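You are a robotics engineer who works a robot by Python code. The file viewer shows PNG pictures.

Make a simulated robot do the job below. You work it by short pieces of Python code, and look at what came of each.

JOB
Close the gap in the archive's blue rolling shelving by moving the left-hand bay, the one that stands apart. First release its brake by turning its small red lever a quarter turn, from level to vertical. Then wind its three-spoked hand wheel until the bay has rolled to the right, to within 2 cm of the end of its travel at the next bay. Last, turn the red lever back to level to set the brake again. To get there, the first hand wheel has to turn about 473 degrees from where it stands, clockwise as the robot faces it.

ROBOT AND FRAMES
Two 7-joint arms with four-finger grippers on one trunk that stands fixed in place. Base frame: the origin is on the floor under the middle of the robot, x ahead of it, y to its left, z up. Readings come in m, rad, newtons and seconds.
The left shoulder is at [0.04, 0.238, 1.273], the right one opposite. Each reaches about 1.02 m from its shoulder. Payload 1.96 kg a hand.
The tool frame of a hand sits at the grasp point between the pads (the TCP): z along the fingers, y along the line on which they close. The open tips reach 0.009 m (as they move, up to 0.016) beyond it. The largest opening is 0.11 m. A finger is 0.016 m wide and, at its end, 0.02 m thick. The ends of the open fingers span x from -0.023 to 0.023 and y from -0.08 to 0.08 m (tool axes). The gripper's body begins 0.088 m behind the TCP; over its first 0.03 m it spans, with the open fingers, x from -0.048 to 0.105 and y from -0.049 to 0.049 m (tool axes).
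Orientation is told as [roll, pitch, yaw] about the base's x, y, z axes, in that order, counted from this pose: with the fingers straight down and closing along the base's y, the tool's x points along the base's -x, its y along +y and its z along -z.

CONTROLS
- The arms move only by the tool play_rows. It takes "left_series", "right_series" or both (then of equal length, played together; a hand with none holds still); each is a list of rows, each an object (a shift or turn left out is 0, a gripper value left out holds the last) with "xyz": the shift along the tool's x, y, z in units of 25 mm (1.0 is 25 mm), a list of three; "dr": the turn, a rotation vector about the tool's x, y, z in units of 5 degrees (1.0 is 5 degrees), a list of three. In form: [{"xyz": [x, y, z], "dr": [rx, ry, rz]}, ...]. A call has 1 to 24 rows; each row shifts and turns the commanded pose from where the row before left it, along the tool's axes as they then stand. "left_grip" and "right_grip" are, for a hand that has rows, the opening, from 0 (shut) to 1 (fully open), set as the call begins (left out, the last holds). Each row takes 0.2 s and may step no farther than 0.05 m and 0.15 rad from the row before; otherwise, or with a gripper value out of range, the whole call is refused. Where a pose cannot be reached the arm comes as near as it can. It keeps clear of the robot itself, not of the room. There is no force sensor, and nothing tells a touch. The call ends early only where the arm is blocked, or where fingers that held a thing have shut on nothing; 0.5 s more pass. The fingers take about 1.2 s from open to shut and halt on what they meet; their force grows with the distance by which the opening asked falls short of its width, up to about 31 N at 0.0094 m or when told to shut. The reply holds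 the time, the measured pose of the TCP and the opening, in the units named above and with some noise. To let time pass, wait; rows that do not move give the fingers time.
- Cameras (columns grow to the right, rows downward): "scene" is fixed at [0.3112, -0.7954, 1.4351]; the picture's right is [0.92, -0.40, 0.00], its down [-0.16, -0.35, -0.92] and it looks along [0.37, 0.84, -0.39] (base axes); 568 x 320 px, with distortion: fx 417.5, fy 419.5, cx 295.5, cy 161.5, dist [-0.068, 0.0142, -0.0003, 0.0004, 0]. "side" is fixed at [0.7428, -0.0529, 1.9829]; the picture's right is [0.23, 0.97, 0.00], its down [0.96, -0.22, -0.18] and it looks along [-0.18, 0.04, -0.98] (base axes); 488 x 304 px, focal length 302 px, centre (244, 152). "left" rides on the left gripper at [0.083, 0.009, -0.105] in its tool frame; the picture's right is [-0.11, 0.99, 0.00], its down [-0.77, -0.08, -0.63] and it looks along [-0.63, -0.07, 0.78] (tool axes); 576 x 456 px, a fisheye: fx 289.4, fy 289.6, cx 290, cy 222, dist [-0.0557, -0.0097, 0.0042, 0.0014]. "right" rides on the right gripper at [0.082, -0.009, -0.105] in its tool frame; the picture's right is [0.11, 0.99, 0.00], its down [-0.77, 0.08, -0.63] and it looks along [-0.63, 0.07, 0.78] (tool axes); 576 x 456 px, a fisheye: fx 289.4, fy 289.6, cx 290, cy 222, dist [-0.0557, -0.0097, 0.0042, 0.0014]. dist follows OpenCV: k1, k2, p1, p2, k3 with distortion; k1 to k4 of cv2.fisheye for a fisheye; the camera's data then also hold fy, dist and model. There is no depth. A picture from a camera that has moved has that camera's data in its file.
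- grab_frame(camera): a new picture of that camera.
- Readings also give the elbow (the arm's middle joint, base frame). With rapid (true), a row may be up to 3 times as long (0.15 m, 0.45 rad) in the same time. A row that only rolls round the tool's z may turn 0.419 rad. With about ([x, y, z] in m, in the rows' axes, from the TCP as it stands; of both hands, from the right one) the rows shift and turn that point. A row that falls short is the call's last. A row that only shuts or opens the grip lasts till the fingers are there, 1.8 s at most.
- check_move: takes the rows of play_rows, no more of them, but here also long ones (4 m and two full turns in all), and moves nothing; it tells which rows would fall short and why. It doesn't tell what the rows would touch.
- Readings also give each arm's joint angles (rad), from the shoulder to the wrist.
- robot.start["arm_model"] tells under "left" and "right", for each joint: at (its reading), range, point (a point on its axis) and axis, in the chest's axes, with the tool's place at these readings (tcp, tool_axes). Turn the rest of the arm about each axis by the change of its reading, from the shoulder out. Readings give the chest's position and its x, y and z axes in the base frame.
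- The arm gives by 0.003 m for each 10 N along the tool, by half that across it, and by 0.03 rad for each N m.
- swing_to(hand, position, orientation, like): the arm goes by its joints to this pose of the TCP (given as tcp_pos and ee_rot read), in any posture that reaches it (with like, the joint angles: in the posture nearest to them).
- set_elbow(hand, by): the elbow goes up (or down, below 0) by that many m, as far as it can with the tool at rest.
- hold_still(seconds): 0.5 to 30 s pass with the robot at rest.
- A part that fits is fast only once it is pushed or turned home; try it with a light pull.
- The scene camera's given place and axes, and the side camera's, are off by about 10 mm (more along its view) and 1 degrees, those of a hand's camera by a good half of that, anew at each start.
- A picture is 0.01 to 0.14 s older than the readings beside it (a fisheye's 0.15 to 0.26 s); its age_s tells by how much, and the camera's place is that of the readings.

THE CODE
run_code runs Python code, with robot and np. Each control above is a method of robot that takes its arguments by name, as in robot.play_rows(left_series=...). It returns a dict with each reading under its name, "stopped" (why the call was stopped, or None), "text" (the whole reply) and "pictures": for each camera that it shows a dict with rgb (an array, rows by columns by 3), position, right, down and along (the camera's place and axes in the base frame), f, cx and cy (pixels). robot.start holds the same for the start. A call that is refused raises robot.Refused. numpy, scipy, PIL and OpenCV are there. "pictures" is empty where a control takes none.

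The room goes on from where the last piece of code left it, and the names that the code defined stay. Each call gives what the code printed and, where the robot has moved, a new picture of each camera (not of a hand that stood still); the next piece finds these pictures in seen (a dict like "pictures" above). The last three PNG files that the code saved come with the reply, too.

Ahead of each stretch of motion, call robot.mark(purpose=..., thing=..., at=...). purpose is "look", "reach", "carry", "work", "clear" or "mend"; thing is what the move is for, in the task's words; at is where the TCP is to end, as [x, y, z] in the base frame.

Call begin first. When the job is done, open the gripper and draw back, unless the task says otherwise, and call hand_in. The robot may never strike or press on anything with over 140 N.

Request:
begin()

```text
The code runs in /workdir/runs/start0.
time_s: 0.0
left_tcp_pos: [0.4216, 0.1463, 1.3035]
left_ee_rot: [-0.003, 0.0, -0.094]
left_grip_width: 0.1099
left_joint angles: [2.114, 0.649, -1.504, 2.058, -1.719, 2.105, -2.494]
left_elbow: [0.3585, 0.4845, 1.467]
right_tcp_pos: [0.3112, -0.1917, 1.3797]
right_ee_rot: [0.001, -0.002, -0.096]
right_grip_width: 0.1097
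right_joint angles: [2.154, 0.73, -1.171, 2.173, -1.644, 2.419, -2.285]
right_elbow: [0.3262, -0.5129, 1.479]
chest position: [-0.0007, 0.0001, 1.2733]
chest axes: [[1.0, 0.0, 0.0], [0.0, 1.0, 0.0], [0.0, 0.0, 1.0]]
at 0 s; pictures: scene, right, left, side
```

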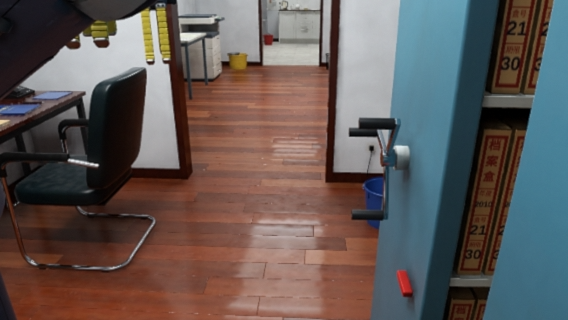

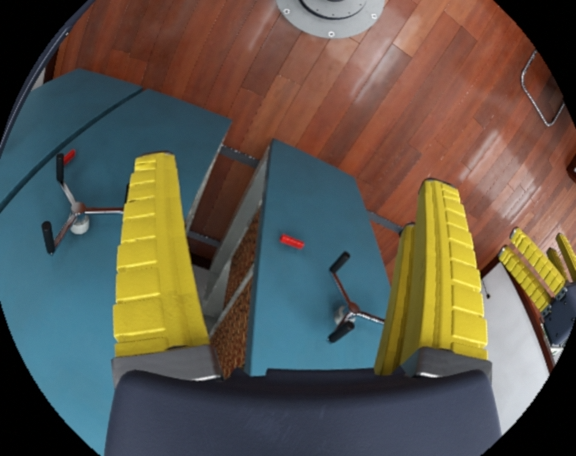

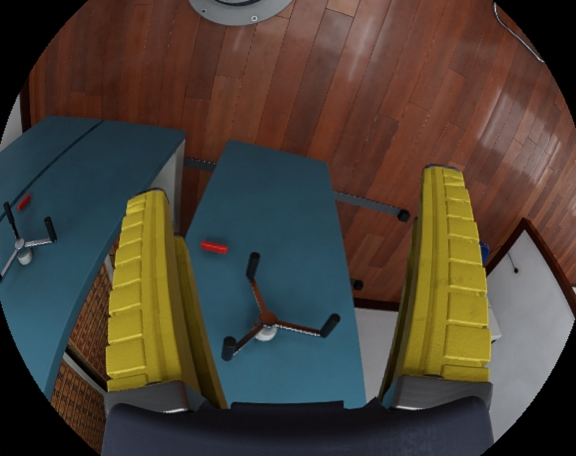

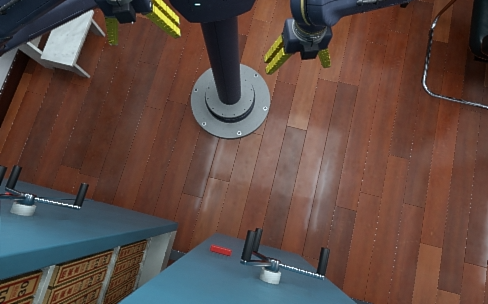

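```python
from PIL import Image
import cv2, json
S=robot.start
print(S.keys())
for k,p in S['pictures'].items():
    print(k,{a:(b if a!='rgb' else b.shape) for a,b in p.items()})
print(S['arm_model'])
print(S['text'])
for k in ['scene','side','left']:
    im=Image.fromarray(S['pictures'][k]['rgb']); im.resize((im.width*3,im.height*3),Image.LANCZOS).save(k+'.png')
```

```text
dict_keys(['stopped', 'text', 'time_s', 'left_tcp_pos', 'left_ee_rot', 'left_grip_width', 'left_joint angles', 'left_elbow', 'right_tcp_pos', 'right_ee_rot', 'right_grip_width', 'right_joint angles', 'right_elbow', 'chest position', 'chest axes', 'pictures', 'arm_model'])
scene {'position': array([ 0.3112, -0.7954,  1.4351]), 'right': array([ 0.9155, -0.4023,  0.    ]), 'down': array([-0.1553, -0.3535, -0.9225]), 'along': array([ 0.3711,  0.8445, -0.3861]), 'f': 417.5, 'cx': 295.5, 'cy': 161.5, 'fy': 419.5, 'dist': array([-0.068 ,  0.0142, -0.0003,  0.0004,  0.    ]), 'model': 'radial', 'age_s': 0.056, 'rgb': (320, 568, 3)}
right {'position': array([ 0.2296, -0.1897,  1.4841]), 'right': array([-0.0105,  0.9999,  0.0014]), 'down': array([0.7764, 0.0072, 0.6302]), 'along': array([ 0.6301,  0.0077, -0.7765]), 'f': 289.4, 'cx': 290.0, 'cy': 222.0, 'fy': 289.6, 'dist': array([-0.0557, -0.0097,  0.0042,  0.0014]), 'model': 'fisheye', 'age_s': 0.242, 'rgb': (456, 576, 3)}
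left {'position': array([0.3393, 0.1626, 1.4073]), 'right': array([ 1.994e-01,  9.800e-01, -6.000e-04]), 'down': array([ 0.7609, -0.1544,  0.6303]), 'along': array([ 0.6176, -0.1261, -0.7764]), 'f': 289.4, 'cx': 290.0, 'cy': 222.0, 'fy': 289.6, 'dist': array([-0.0557, -0.0097,  0.0042,  0.0014]), 'model': 'fisheye', 'age_s': 0.192, 'rgb': (456, 576, 3)}
side {'position': array([ 0.7428, -0.0529,  1.9829]), 'right': array([0.2261, 0.9741, 0.    ]), 'down': array([ 0.9576, -0.2223, -0.1832]), 'along': array([-0.1785,  0.0414, -0.9831]), 'f': 302.3, 'cx': 244.0, 'cy': 152.0, 'age_s': 0.031, 'rgb': (304, 488, 3)}
{'left': {'at': [2.11412, 0.64979, -1.50517, 2.05774, -1.71897, 2.10522, -2.49373], 'range': [[-1.15192, 2.96706], [-0.40143, 2.56563], [-2.56563, 2.56563], [0.03491, 2.51327], [-2.86234, 2.86234], [-2.86234, 2.86234], [-3.00197, 3.00197]], 'point': [[0.04, 0.1611, 0.0], [0.04, 0.2383, 0.0], [0.1305, 0.3186, 0.0547], [0.3576, 0.4798, 0.1944], [0.3968, 0.3769, 0.2267], [0.422, 0.1468, 0.2577], [0.422, 0.1467, 0.2027]], 'axis': [[0.0, -1.0, 0.0], [-0.517, 0.0, 0.856], [-0.6815, -0.6051, -0.4117], [0.5499, -0.0522, -0.8336], [-0.1079, 0.9852, -0.1329], [0.5851, 0.6391, 0.4993], [0.0002, 0.0012, 1.0]], 'slides': [False, False, False, False, False, False, False], 'tcp': [0.422, 0.1465, 0.0299], 'tool_axes': [[-0.9956, 0.0937, 0.0001], [0.0937, 0.9956, -0.0012], [-0.0002, -0.0012, -1.0]]}, 'right': {'at': [2.15321, 0.72867, -1.17146, 2.17224, -1.64427, 2.4185, -2.28533], 'range': [[-1.15192, 2.96706], [-0.40143, 2.56563], [-2.56563, 2.56563], [0.03491, 2.51327], [-2.86234, 2.86234], [-2.86234, 2.86234], [-3.00197, 3.00197]], 'point': [[0.04, -0.1611, 0.0], [0.04, -0.2383, 0.0], [0.1227, -0.3267, 0.0545], [0.3256, -0.5103, 0.2035], [0.3365, -0.4118, 0.2615], [0.3116, -0.1915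, 0.3348], [0.3116, -0.1914, 0.2798]], 'axis': [[0.0, -1.0, 0.0], [0.55, 0.0, -0.8352], [0.6231, -0.6659, 0.4103], [-0.723, -0.2901, 0.627], [-0.1065, 0.9435, 0.3138], [-0.5968, 0.6286, -0.4987], [-0.0007, 0.0017, -1.0]], 'slides': [False, False, False, False, False, False, False], 'tcp': [0.3114, -0.1911, 0.107], 'tool_axes': [[-0.9954, 0.0962, 0.0009], [0.0962, 0.9954, 0.0016], [-0.0007, 0.0017, -1.0]]}}
time_s: 0.0
left_tcp_pos: [0.4216, 0.1463, 1.3035]
left_ee_rot: [-0.003, 0.0, -0.094]
left_grip_width: 0.1099
left_joint angles: [2.114, 0.649, -1.504, 2.058, -1.719, 2.105, -2.494]
left_elbow: [0.3585, 0.4845, 1.467]
right_tcp_pos: [0.3112, -0.1917, 1.3797]
right_ee_rot: [0.001, -0.002, -0.096]
right_grip_width: 0.1097
right_joint angles: [2.154, 0.73, -1.171, 2.173, -1.644, 2.419, -2.285]
right_elbow: [0.3262, -0.5129, 1.479]
chest position: [-0.0007, 0.0001, 1.2733]
chest axes: [[1.0, 0.0, 0.0], [0.0, 1.0, 0.0], [0.0, 0.0, 1.0]]
at 0 s; pictures: scene.png, side.png, left.png
```

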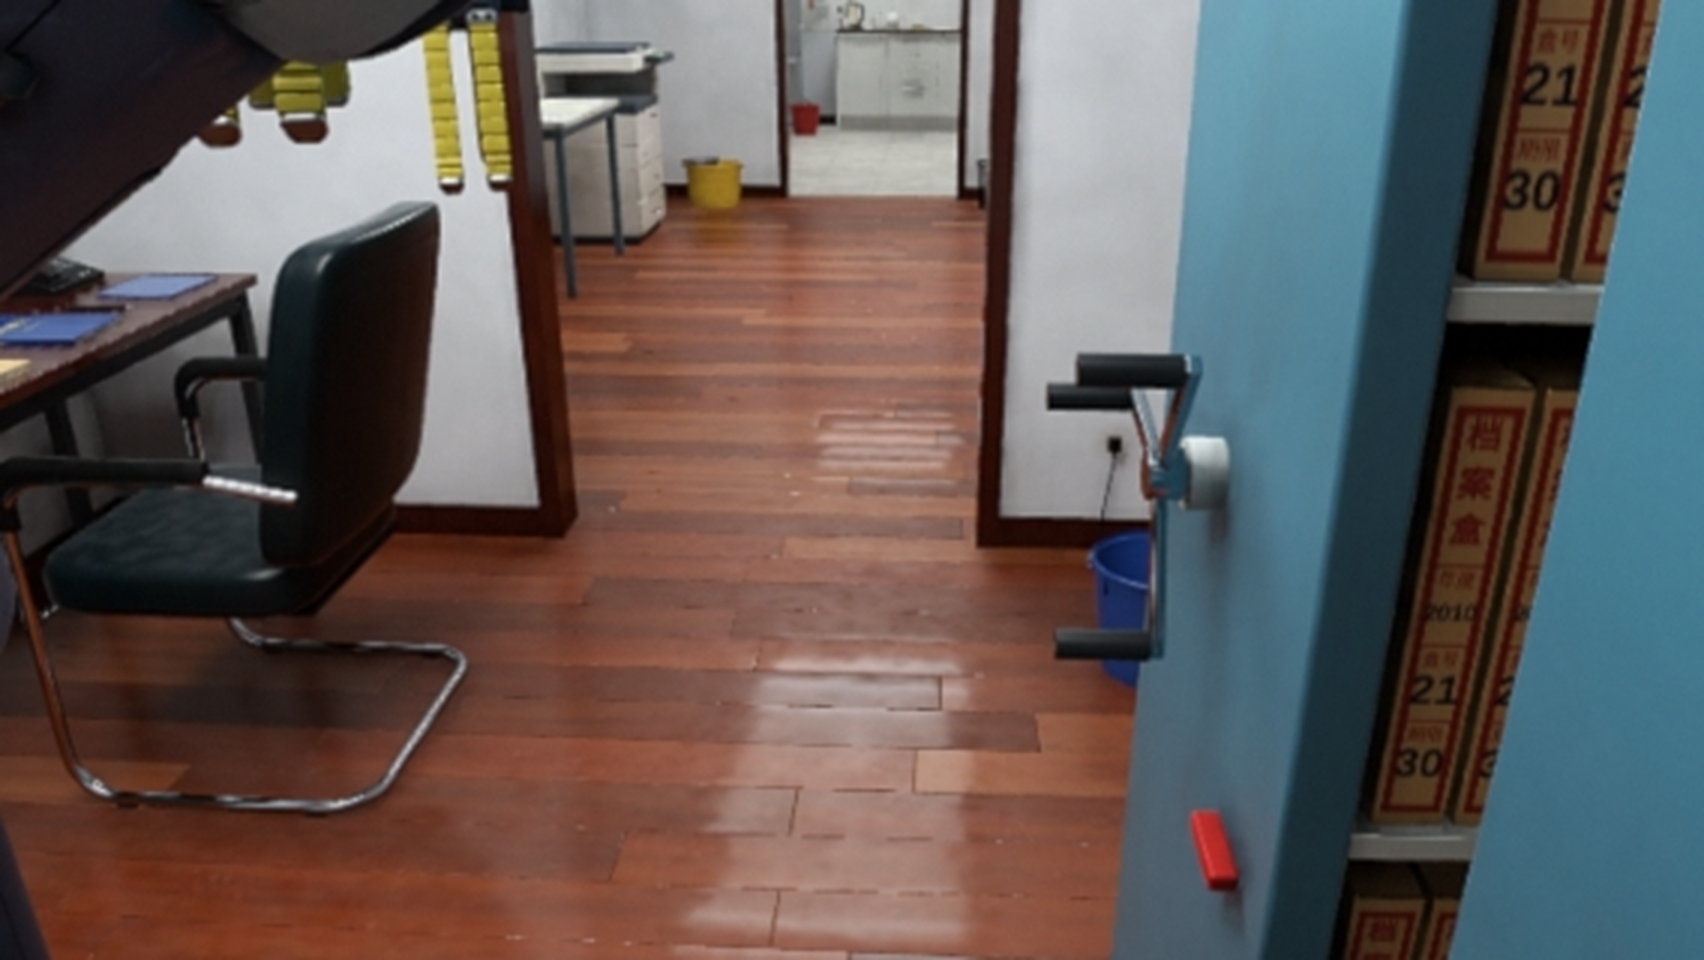

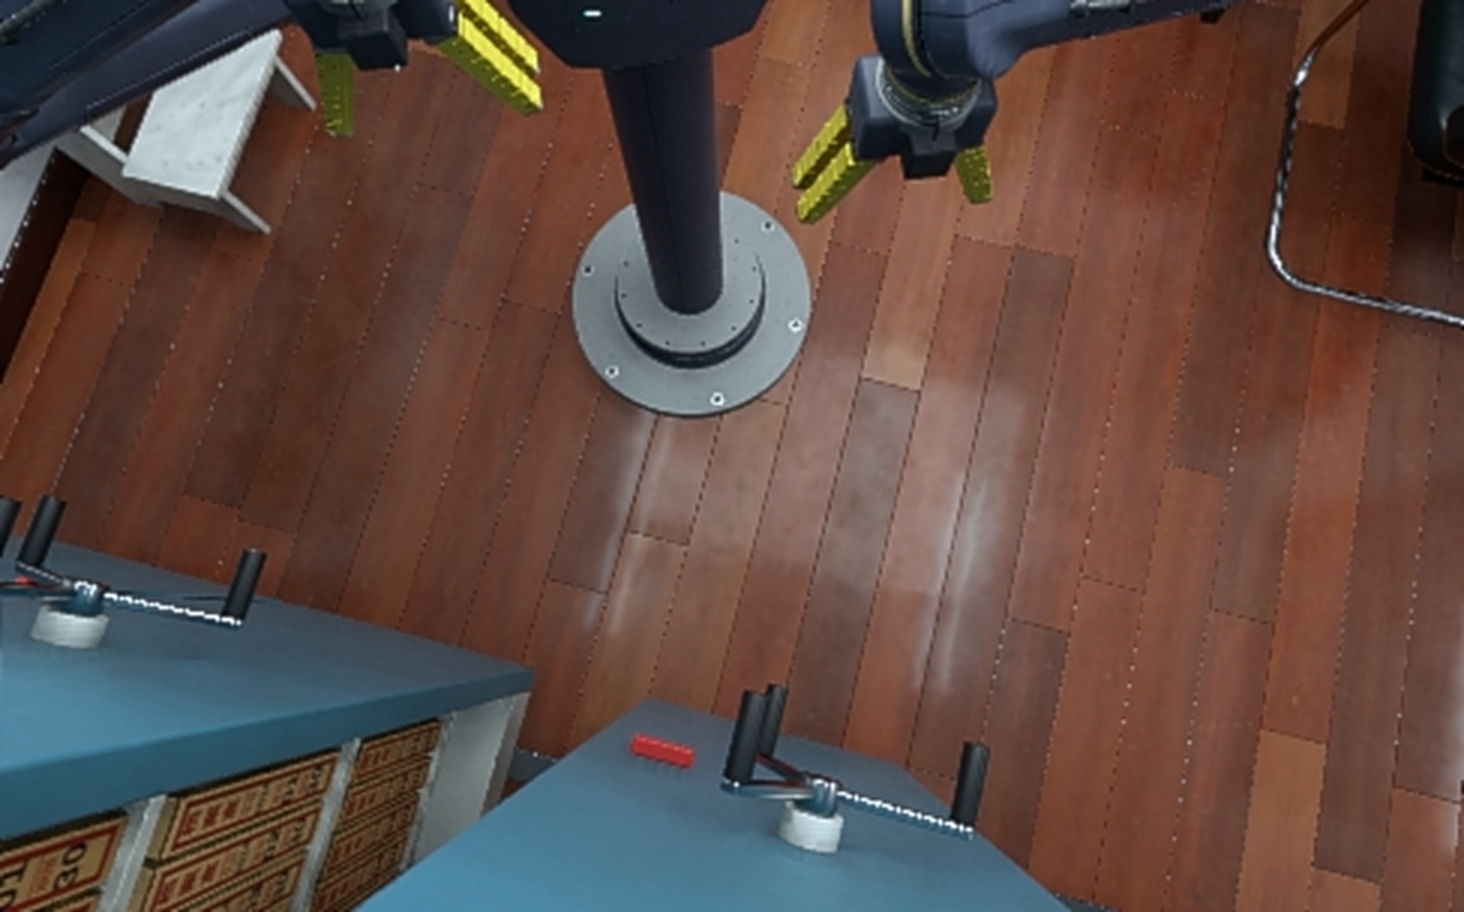

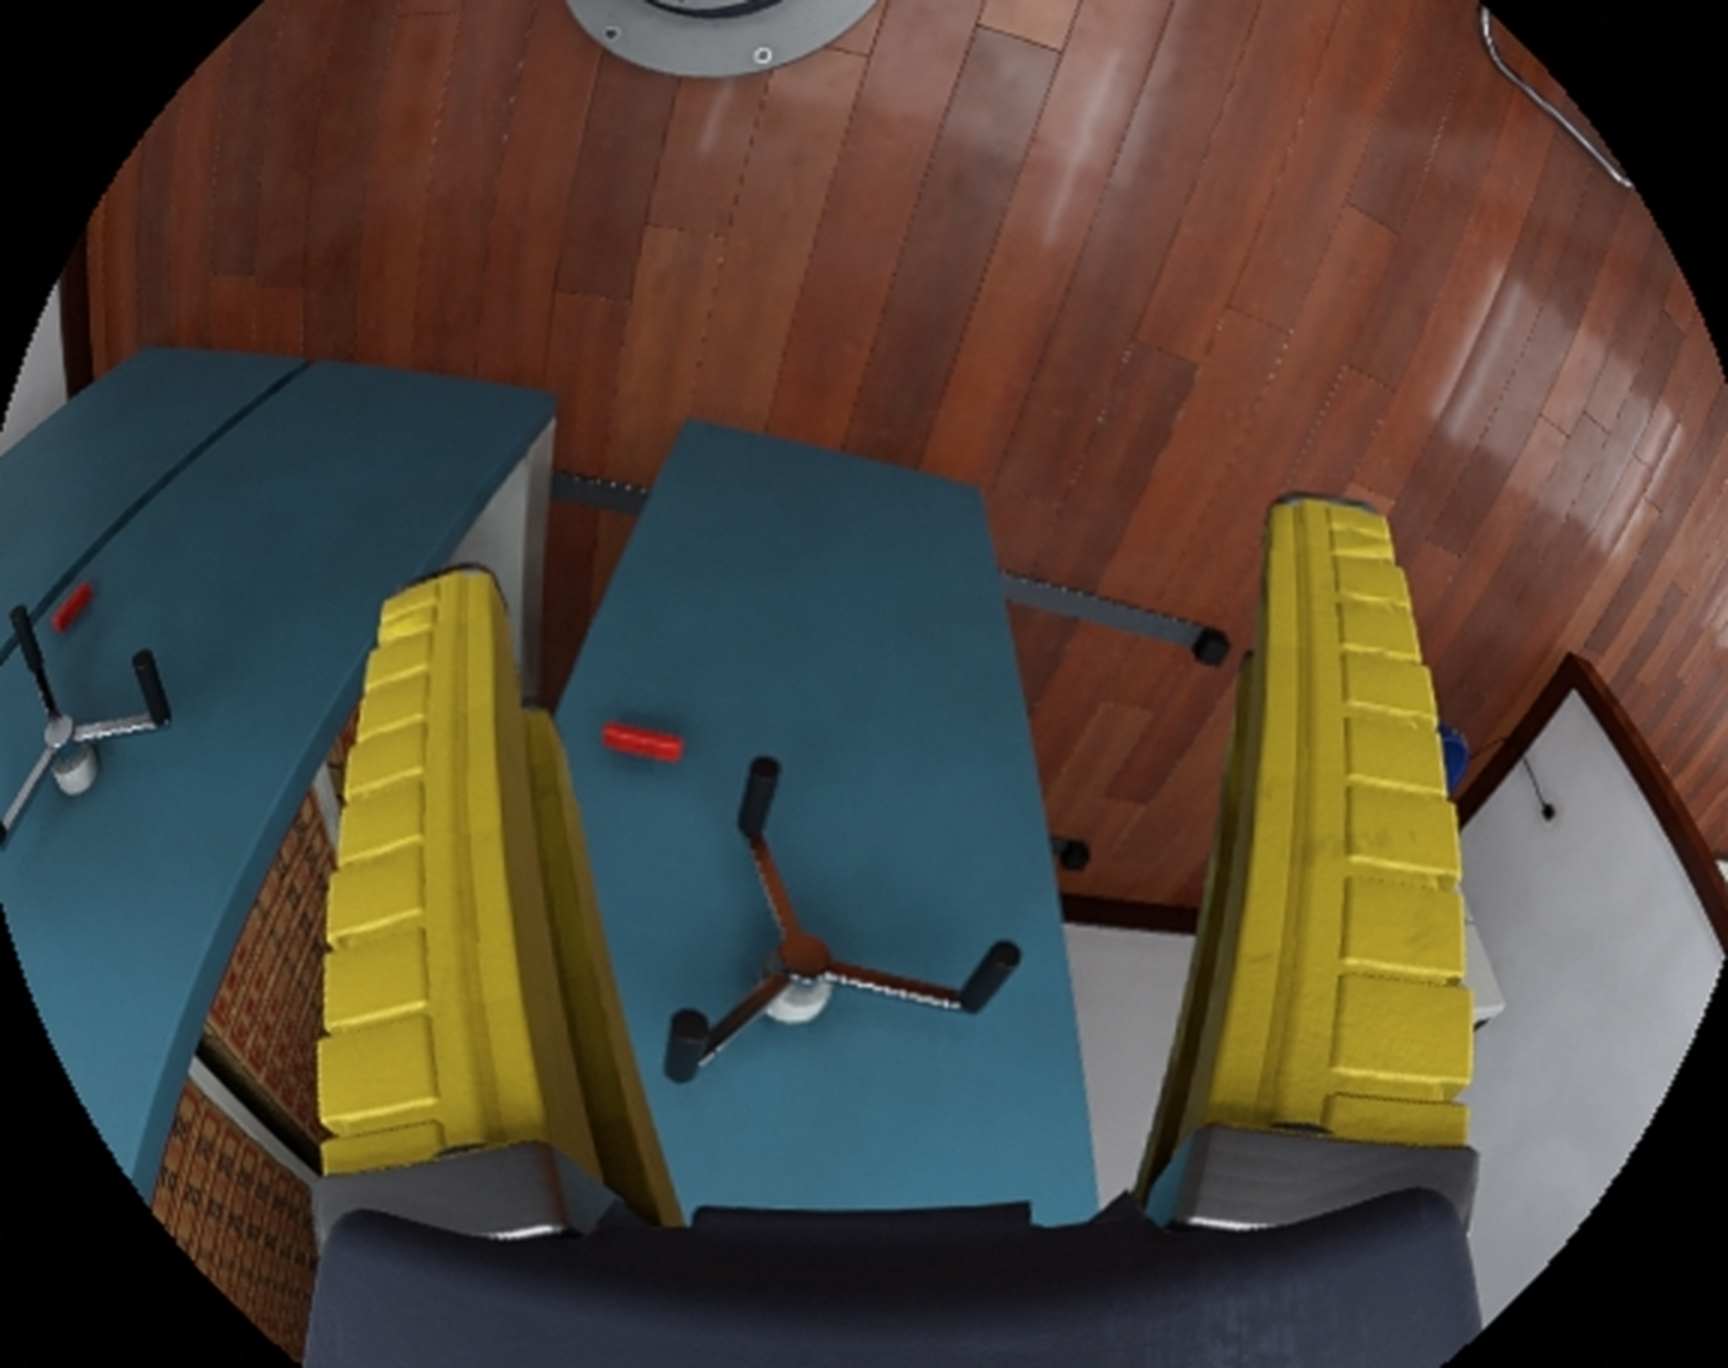

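```python
from PIL import ImageDraw
from scipy.spatial.transform import Rotation as Rot
from scipy.optimize import least_squares
def crop(p,box,name,s=8,marks=None,gain=1.0):
    a=p['rgb'] if isinstance(p,dict) else p
    if gain!=1: a=(255*(a/255.)**(1/gain)).astype(np.uint8)
    x0,y0,x1,y1=box
    im=Image.fromarray(a).crop(box).resize(((x1-x0)*s,(y1-y0)*s),Image.BICUBIC)
    d=ImageDraw.Draw(im)
    for x in range((x0+9)//10*10,x1,10):
        X=(x-x0+.5)*s; d.line([(X,0),(X,8)],fill='yellow'); d.text((X+2,8),str(x),fill='yellow')
        for y in range((y0+9)//10*10,y1,10):
            Y=(y-y0+.5)*s; d.ellipse([X-1,Y-1,X+1,Y+1],fill='yellow')
    for y in range((y0+9)//10*10,y1,10):
        Y=(y-y0+.5)*s; d.line([(0,Y),(8,Y)],fill='yellow'); d.text((10,Y-4),str(y),fill='yellow')
    if marks is not None:
        for m in marks:
            X=(m[0]-x0+.5)*s;Y=(m[1]-y0+.5)*s
            d.line([(X-5,Y),(X+5,Y)],fill='lime');d.line([(X,Y-5),(X,Y+5)],fill='lime')
    im.save(name)
def proj(p,X):
    X=np.atleast_2d(X)-p['position']
    x=X@p['right'];y=X@p['down'];z=X@p['along']
    m=p.get('model');fy=p.get('fy',p['f'])
    if m=='fisheye':
        r=np.hypot(x,y);th=np.arctan2(r,z);k=p['dist']
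        td=th*(1+k[0]*th**2+k[1]*th**4+k[2]*th**6+k[3]*th**8)
        u=td*x/np.maximum(r,1e-9);v=td*y/np.maximum(r,1e-9)
    else:
        u=x/z;v=y/z
        if m=='radial':
            k1,k2,p1,p2,k3=p['dist'];r2=u*u+v*v;c=1+k1*r2+k2*r2**2+k3*r2**3
            u,v=u*c+2*p1*u*v+p2*(r2+2*u*u),v*c+p1*(r2+2*v*v)+2*p2*u*v
    return np.stack([p['f']*u+p['cx'],fy*v+p['cy']],-1)
def ray(p,uv):
    K=np.array([[p['f'],0,p['cx']],[0,p.get('fy',p['f']),p['cy']],[0,0,1.]])
    pt=np.array([[uv]],float);m=p.get('model')
    if m=='fisheye': n=cv2.fisheye.undistortPoints(pt,K,np.array(p['dist'],float))[0,0]
    else: n=cv2.undistortPoints(pt,K,np.array(p['dist'],float) if m else None)[0,0]
    d=n[0]*p['right']+n[1]*p['down']+p['along'];return d/np.linalg.norm(d)
def tri(obs):
    A=np.zeros((3,3));b=np.zeros(3)
    for p,uv in obs:
        d=ray(p,uv);M=np.eye(3)-np.outer(d,d);A+=M;b+=M@p['position']
    X=np.linalg.solve(A,b)
    return X,[np.round(proj(p,X)[0]-uv,1) for p,uv in obs]
P0=S['pictures']
crop(P0['scene'],(335,105,435,305),'a.png',6)
crop(P0['side'],(195,215,345,304),'b.png',9)
crop(P0['left'],(190,230,350,370),'c.png',8,gain=1.4)
```

```text
at 0 s; pictures: a.png, b.png, c.png
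```

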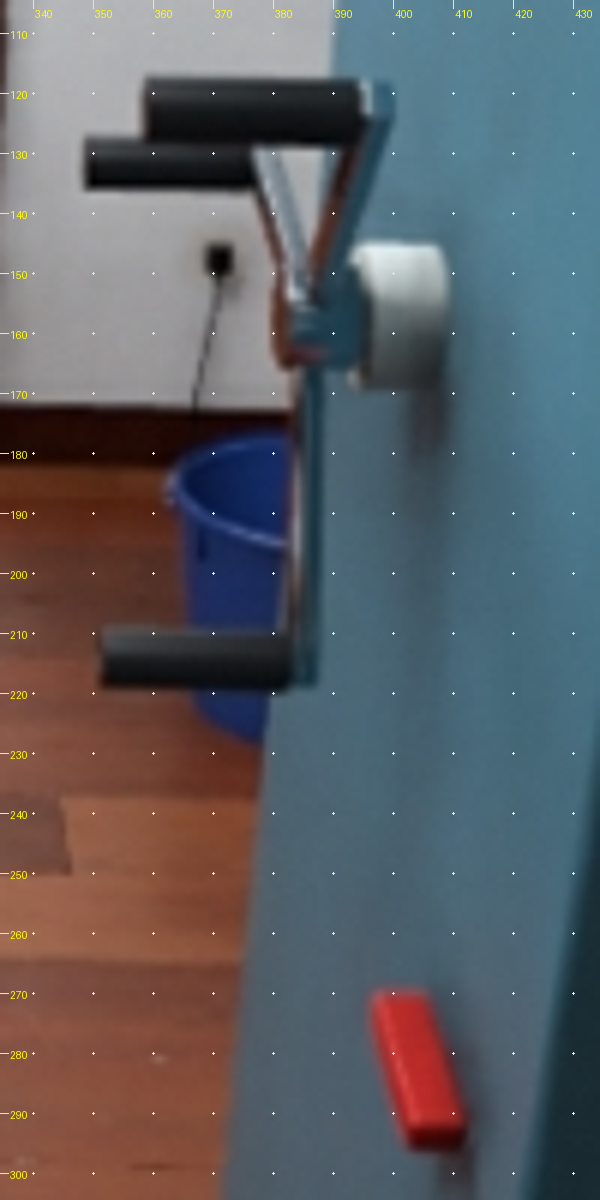

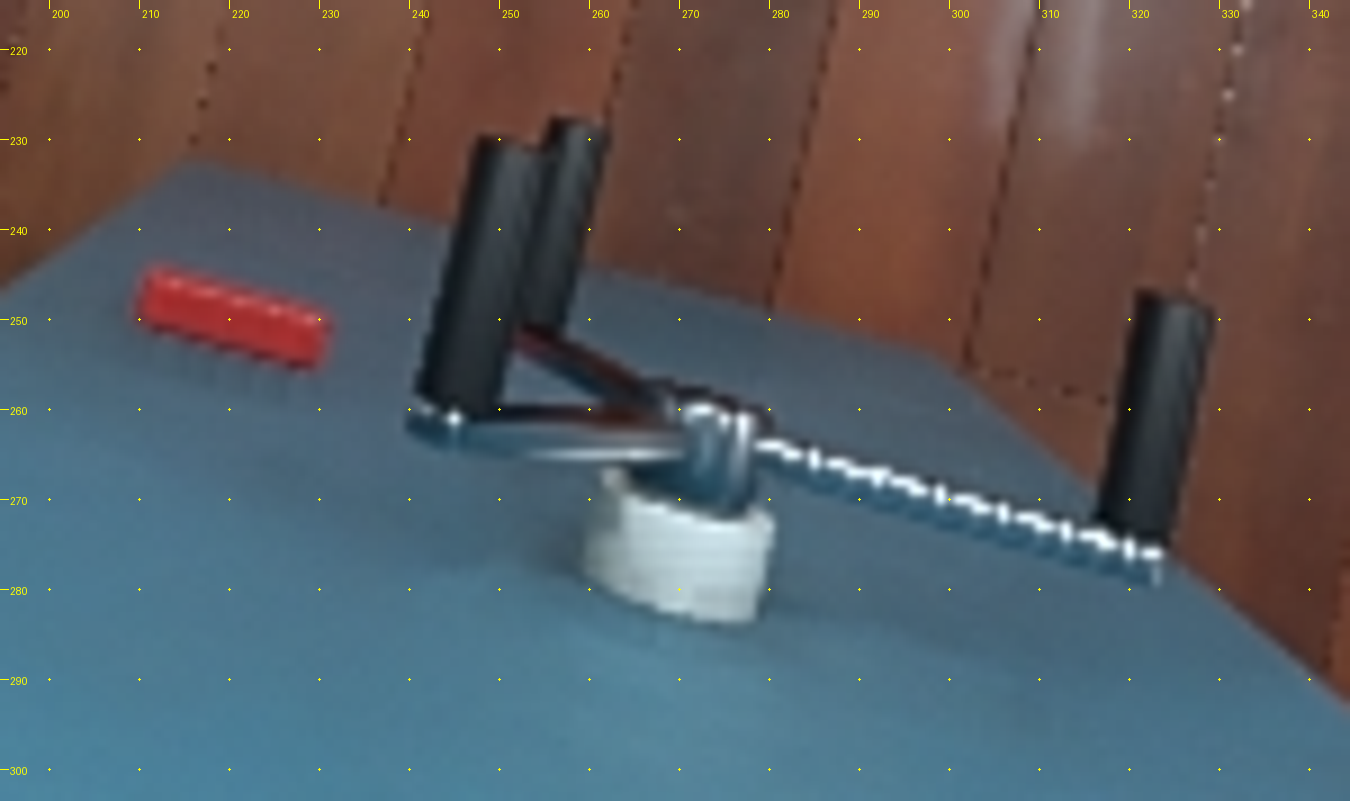

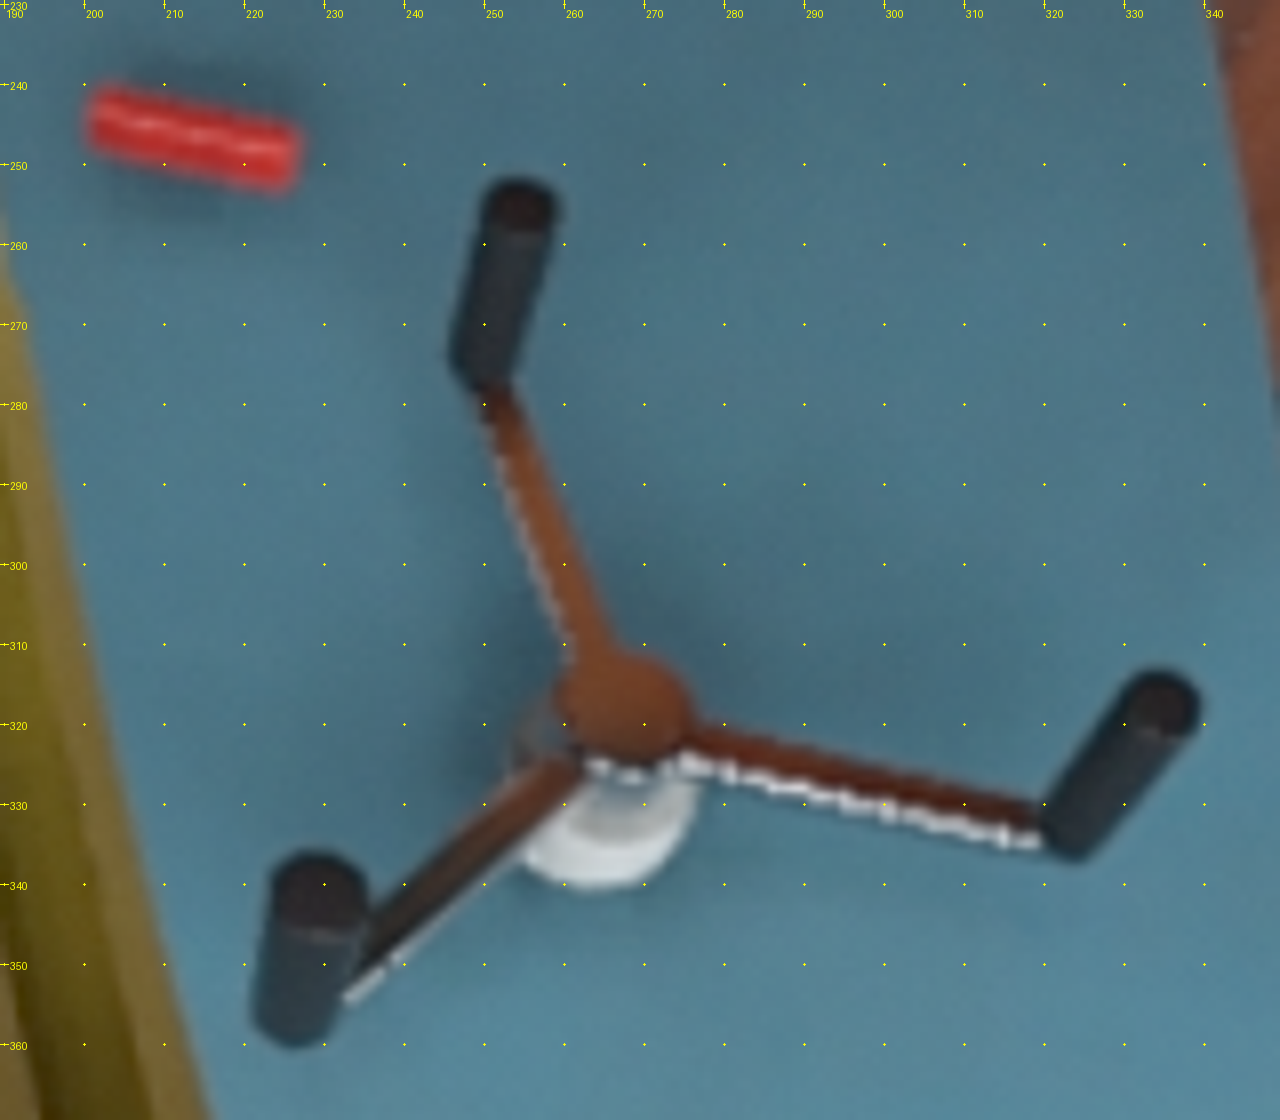

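```python
crop(P0['right'],(260,220,400,355),'a.png',8,gain=1.4)
crop(P0['right'],(170,90,420,260),'b.png',6,gain=1.4)
crop(P0['left'],(150,110,420,240),'c.png',6,gain=1.4)
```

```text
at 0 s; pictures: a.png, b.png, c.png
```

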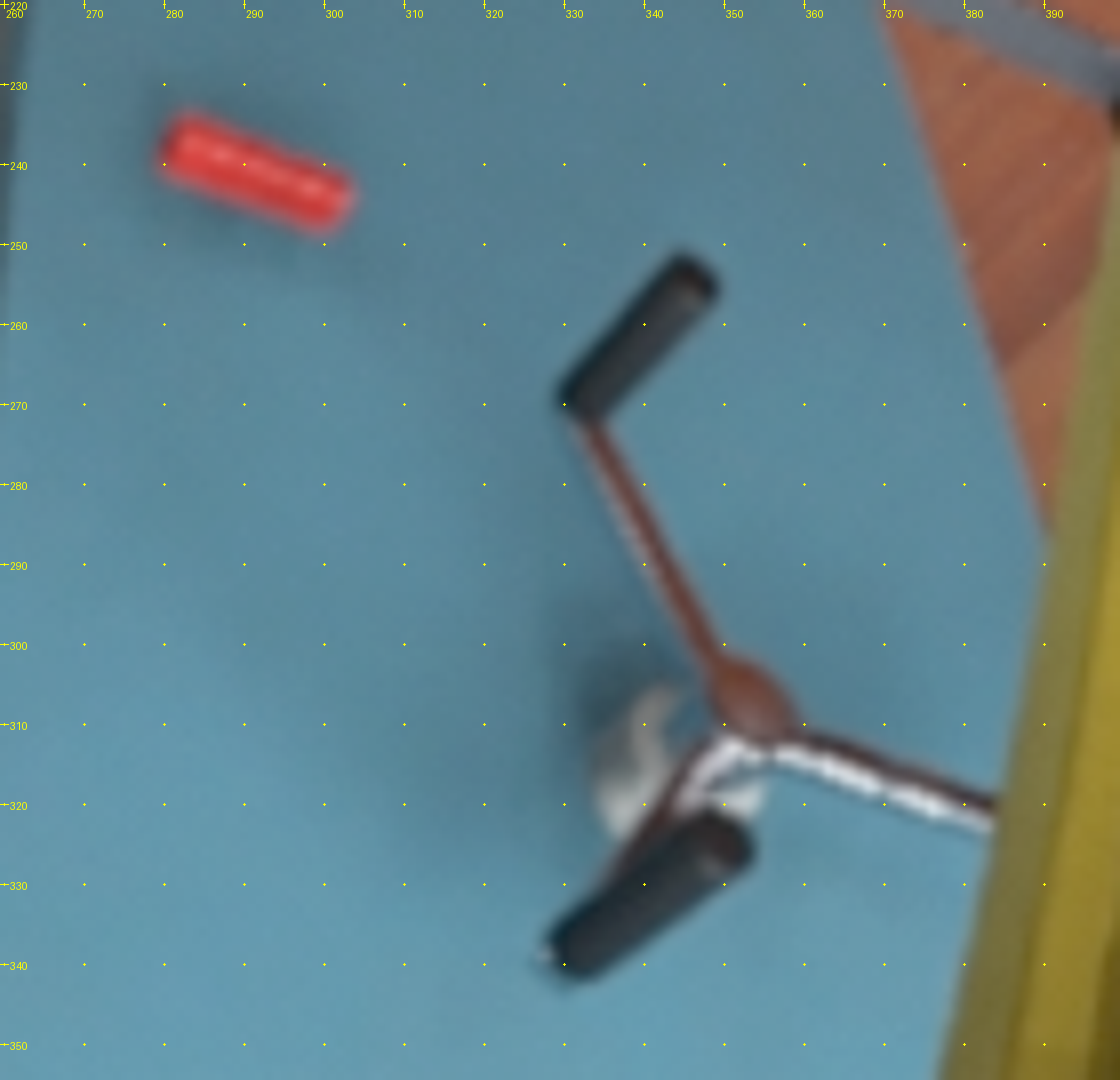

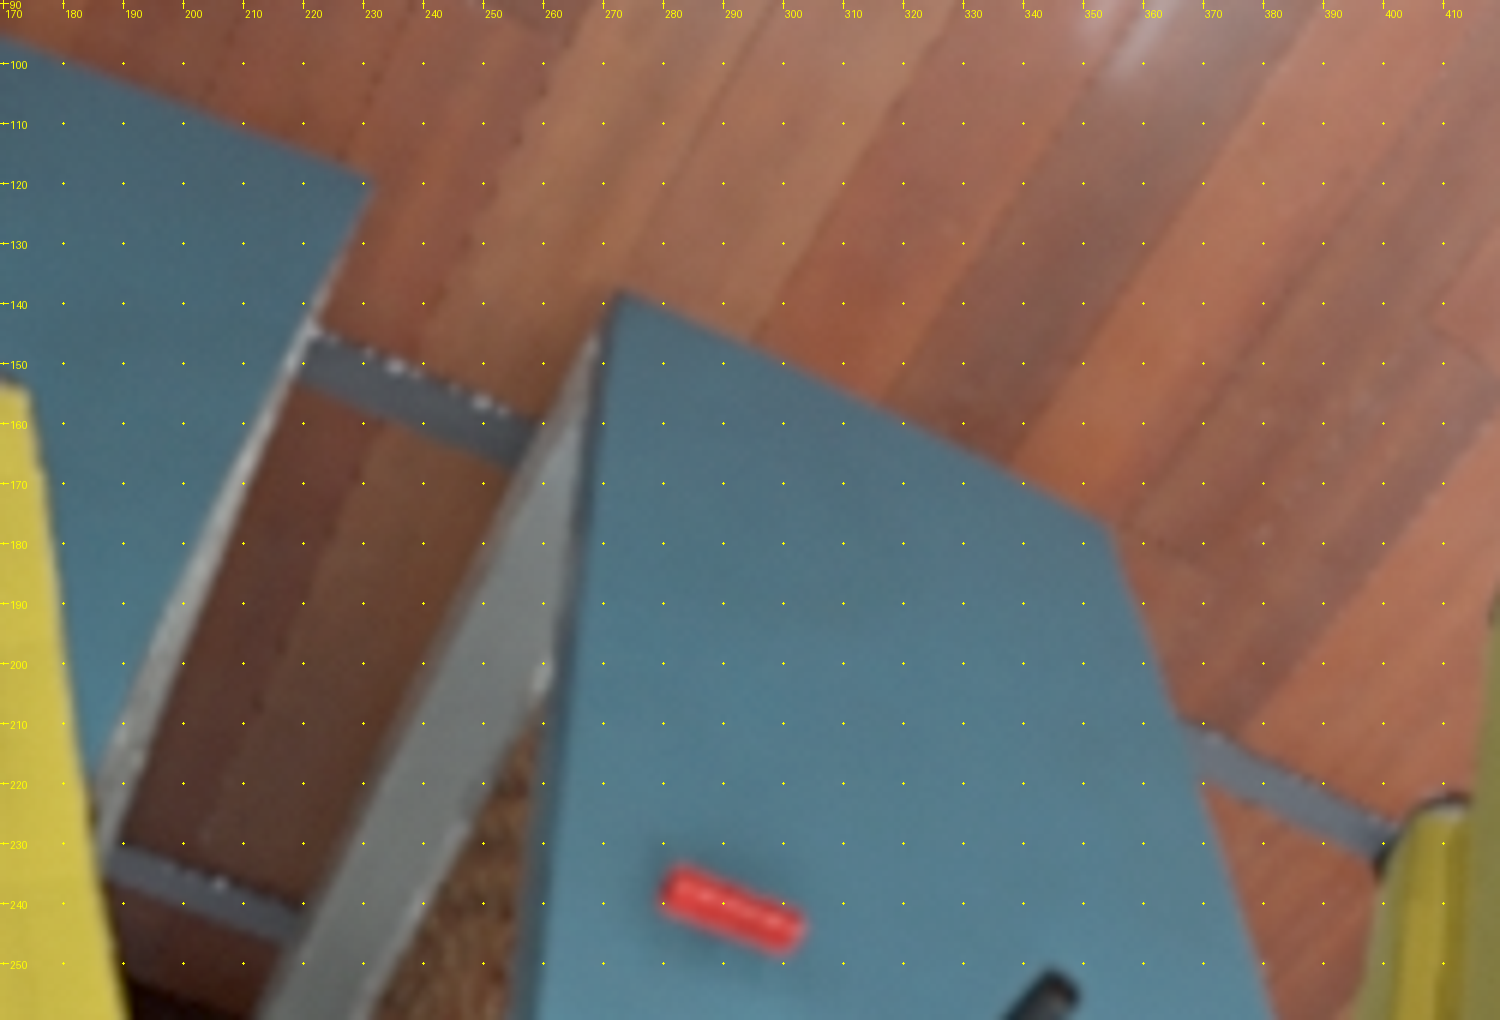

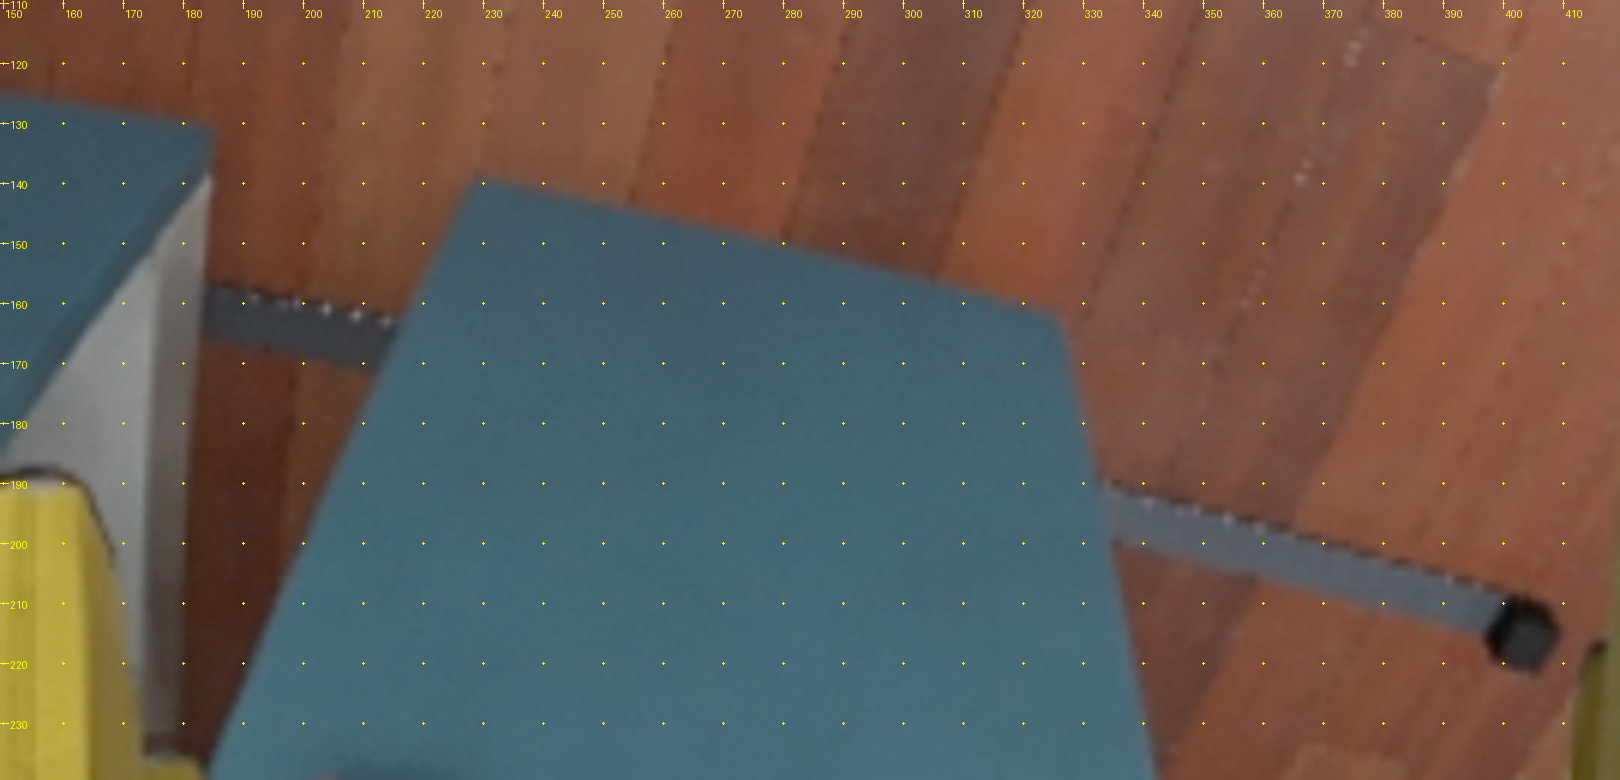

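```python
np.set_printoptions(precision=4,suppress=True,linewidth=150)
O={
'At':{'scene':(358.7,122.8),'side':(251.7,230.6),'left':(229.5,341),'right':(349.8,325)},
'Bt':{'scene':(348.7,131.7),'side':(325,248),'left':(334.7,317.3)},
'Ct':{'scene':(351.3,214),'side':(258.8,228.3),'left':(254.5,255.2),'right':(346.3,254.3)},
'Ab':{'scene':(395,123.2),'side':(245.3,259.2),'left':(226.3,355.5),'right':(331.3,338.2)},
'Bb':{'side':(320.3,273.3),'left':(323.3,333.2)},
'Cb':{'scene':(382.5,214.2),'side':(254.2,251),'left':(249.8,275),'right':(332,269.6)},
'hub':{'scene':(381.7,157.5),'side':(273,259),'left':(267.7,317.8),'right':(353.6,307)},
'lev':{'scene':(404,282.5),'side':(220.5,249.7),'left':(213.7,246.6),'right':(291.5,241)},
'c1':{'side':(216,232),'left':(228.5,138.3),'right':(273,137.5)},
'c2':{'side':(299.5,254.5),'left':(326,162),'right':(354.3,176.8)},
'c3':{'side':(177.5,223),'left':(185,131),'right':(232,119.3)},
}
T={}
for k,o in O.items():
    X,r=tri([(P0[c],np.array(uv)) for c,uv in o.items()]);T[k]=X;print(k,X,r)
```

```text
At [ 0.7985 -0.0462  1.1576] [array([2.3, 0.3]), array([-0.5, -2. ]), array([ 1. , -0.9]), array([0.4, 1.2])]
Bt [0.8996 0.1529 1.0642] [array([ 3.2, -0.6]), array([-0.3, -2.7]), array([ 1.1, -0.7])]
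Ct [ 0.8134 -0.0199  0.913 ] [array([ 3.2, -0.5]), array([-0.8, -1.9]), array([ 1.1, -1.5]), array([0.5, 0.7])]
Ab [ 0.8671 -0.0806  1.1568] [array([0.8, 0.8]), array([-0.9, -1.2]), array([ 1.1, -1. ]), array([0.3, 1.9])]
Bb [0.9708 0.1181 1.0649] [array([-0.4, -0. ]), array([0.5, 0.1])]
Cb [ 0.8827 -0.0532  0.9126] [array([ 2.8, -0.2]), array([-1. , -1.8]), array([ 1.1, -1.7]), array([0.7, 1.4])]
hub [ 0.9004 -0.0028  1.0419] [array([2.1, 0.4]), array([-0.6, -2. ]), array([ 1.1, -1.4]), array([0.3, 1.8])]
lev [ 0.868  -0.1761  0.7976] [array([ 1.9, -0.7]), array([-0.9, -0.9]), array([ 0.9, -1.2]), array([0.3, 0.5])]
c1 [ 0.8446 -0.2714 -0.0183] [array([-1.6, -0.1]), array([1.1, 0.2]), array([ 0.8, -0.1])]
c2 [ 1.1037  0.2193 -0.0372] [array([-1.3, -0. ]), array([ 1.2, -0.2]), array([0.1, 0.3])]
c3 [ 0.7329 -0.4988 -0.0207] [array([-1.1, -0.3]), array([ 0.9, -0.3]), array([0.3, 0.5])]
at 0 s; pictures: none, as the robot has not moved
```

```python
def montage(items,name):
    ims=[]
    for (p,box,s,g,*m) in items:
        crop(p,box,'/tmp/_t.bmp',s,gain=g,marks=m[0] if m else None);ims.append(Image.open('/tmp/_t.bmp').copy())
    W=sum(i.width for i in ims);H=max(i.height for i in ims)
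    o=Image.new('RGB',(W,H));x=0
    for i in ims:o.paste(i,(x,0));x+=i.width
    o.save(name)
montage([(P0['side'],(180,55,330,205),6,1.3),(P0['left'],(175,0,365,110),5,1.4)],'a.png')
montage([(P0['right'],(230,0,450,130),6,1.3)],'b.png')
montage([(P0['side'],(0,155,100,225),6,1.3),(P0['left'],(0,185,70,290),7,1.4),(P0['right'],(35,140,135,265),6,1.4)],'c.png')
```

```text
at 0 s; pictures: a.png, b.png, c.png
```

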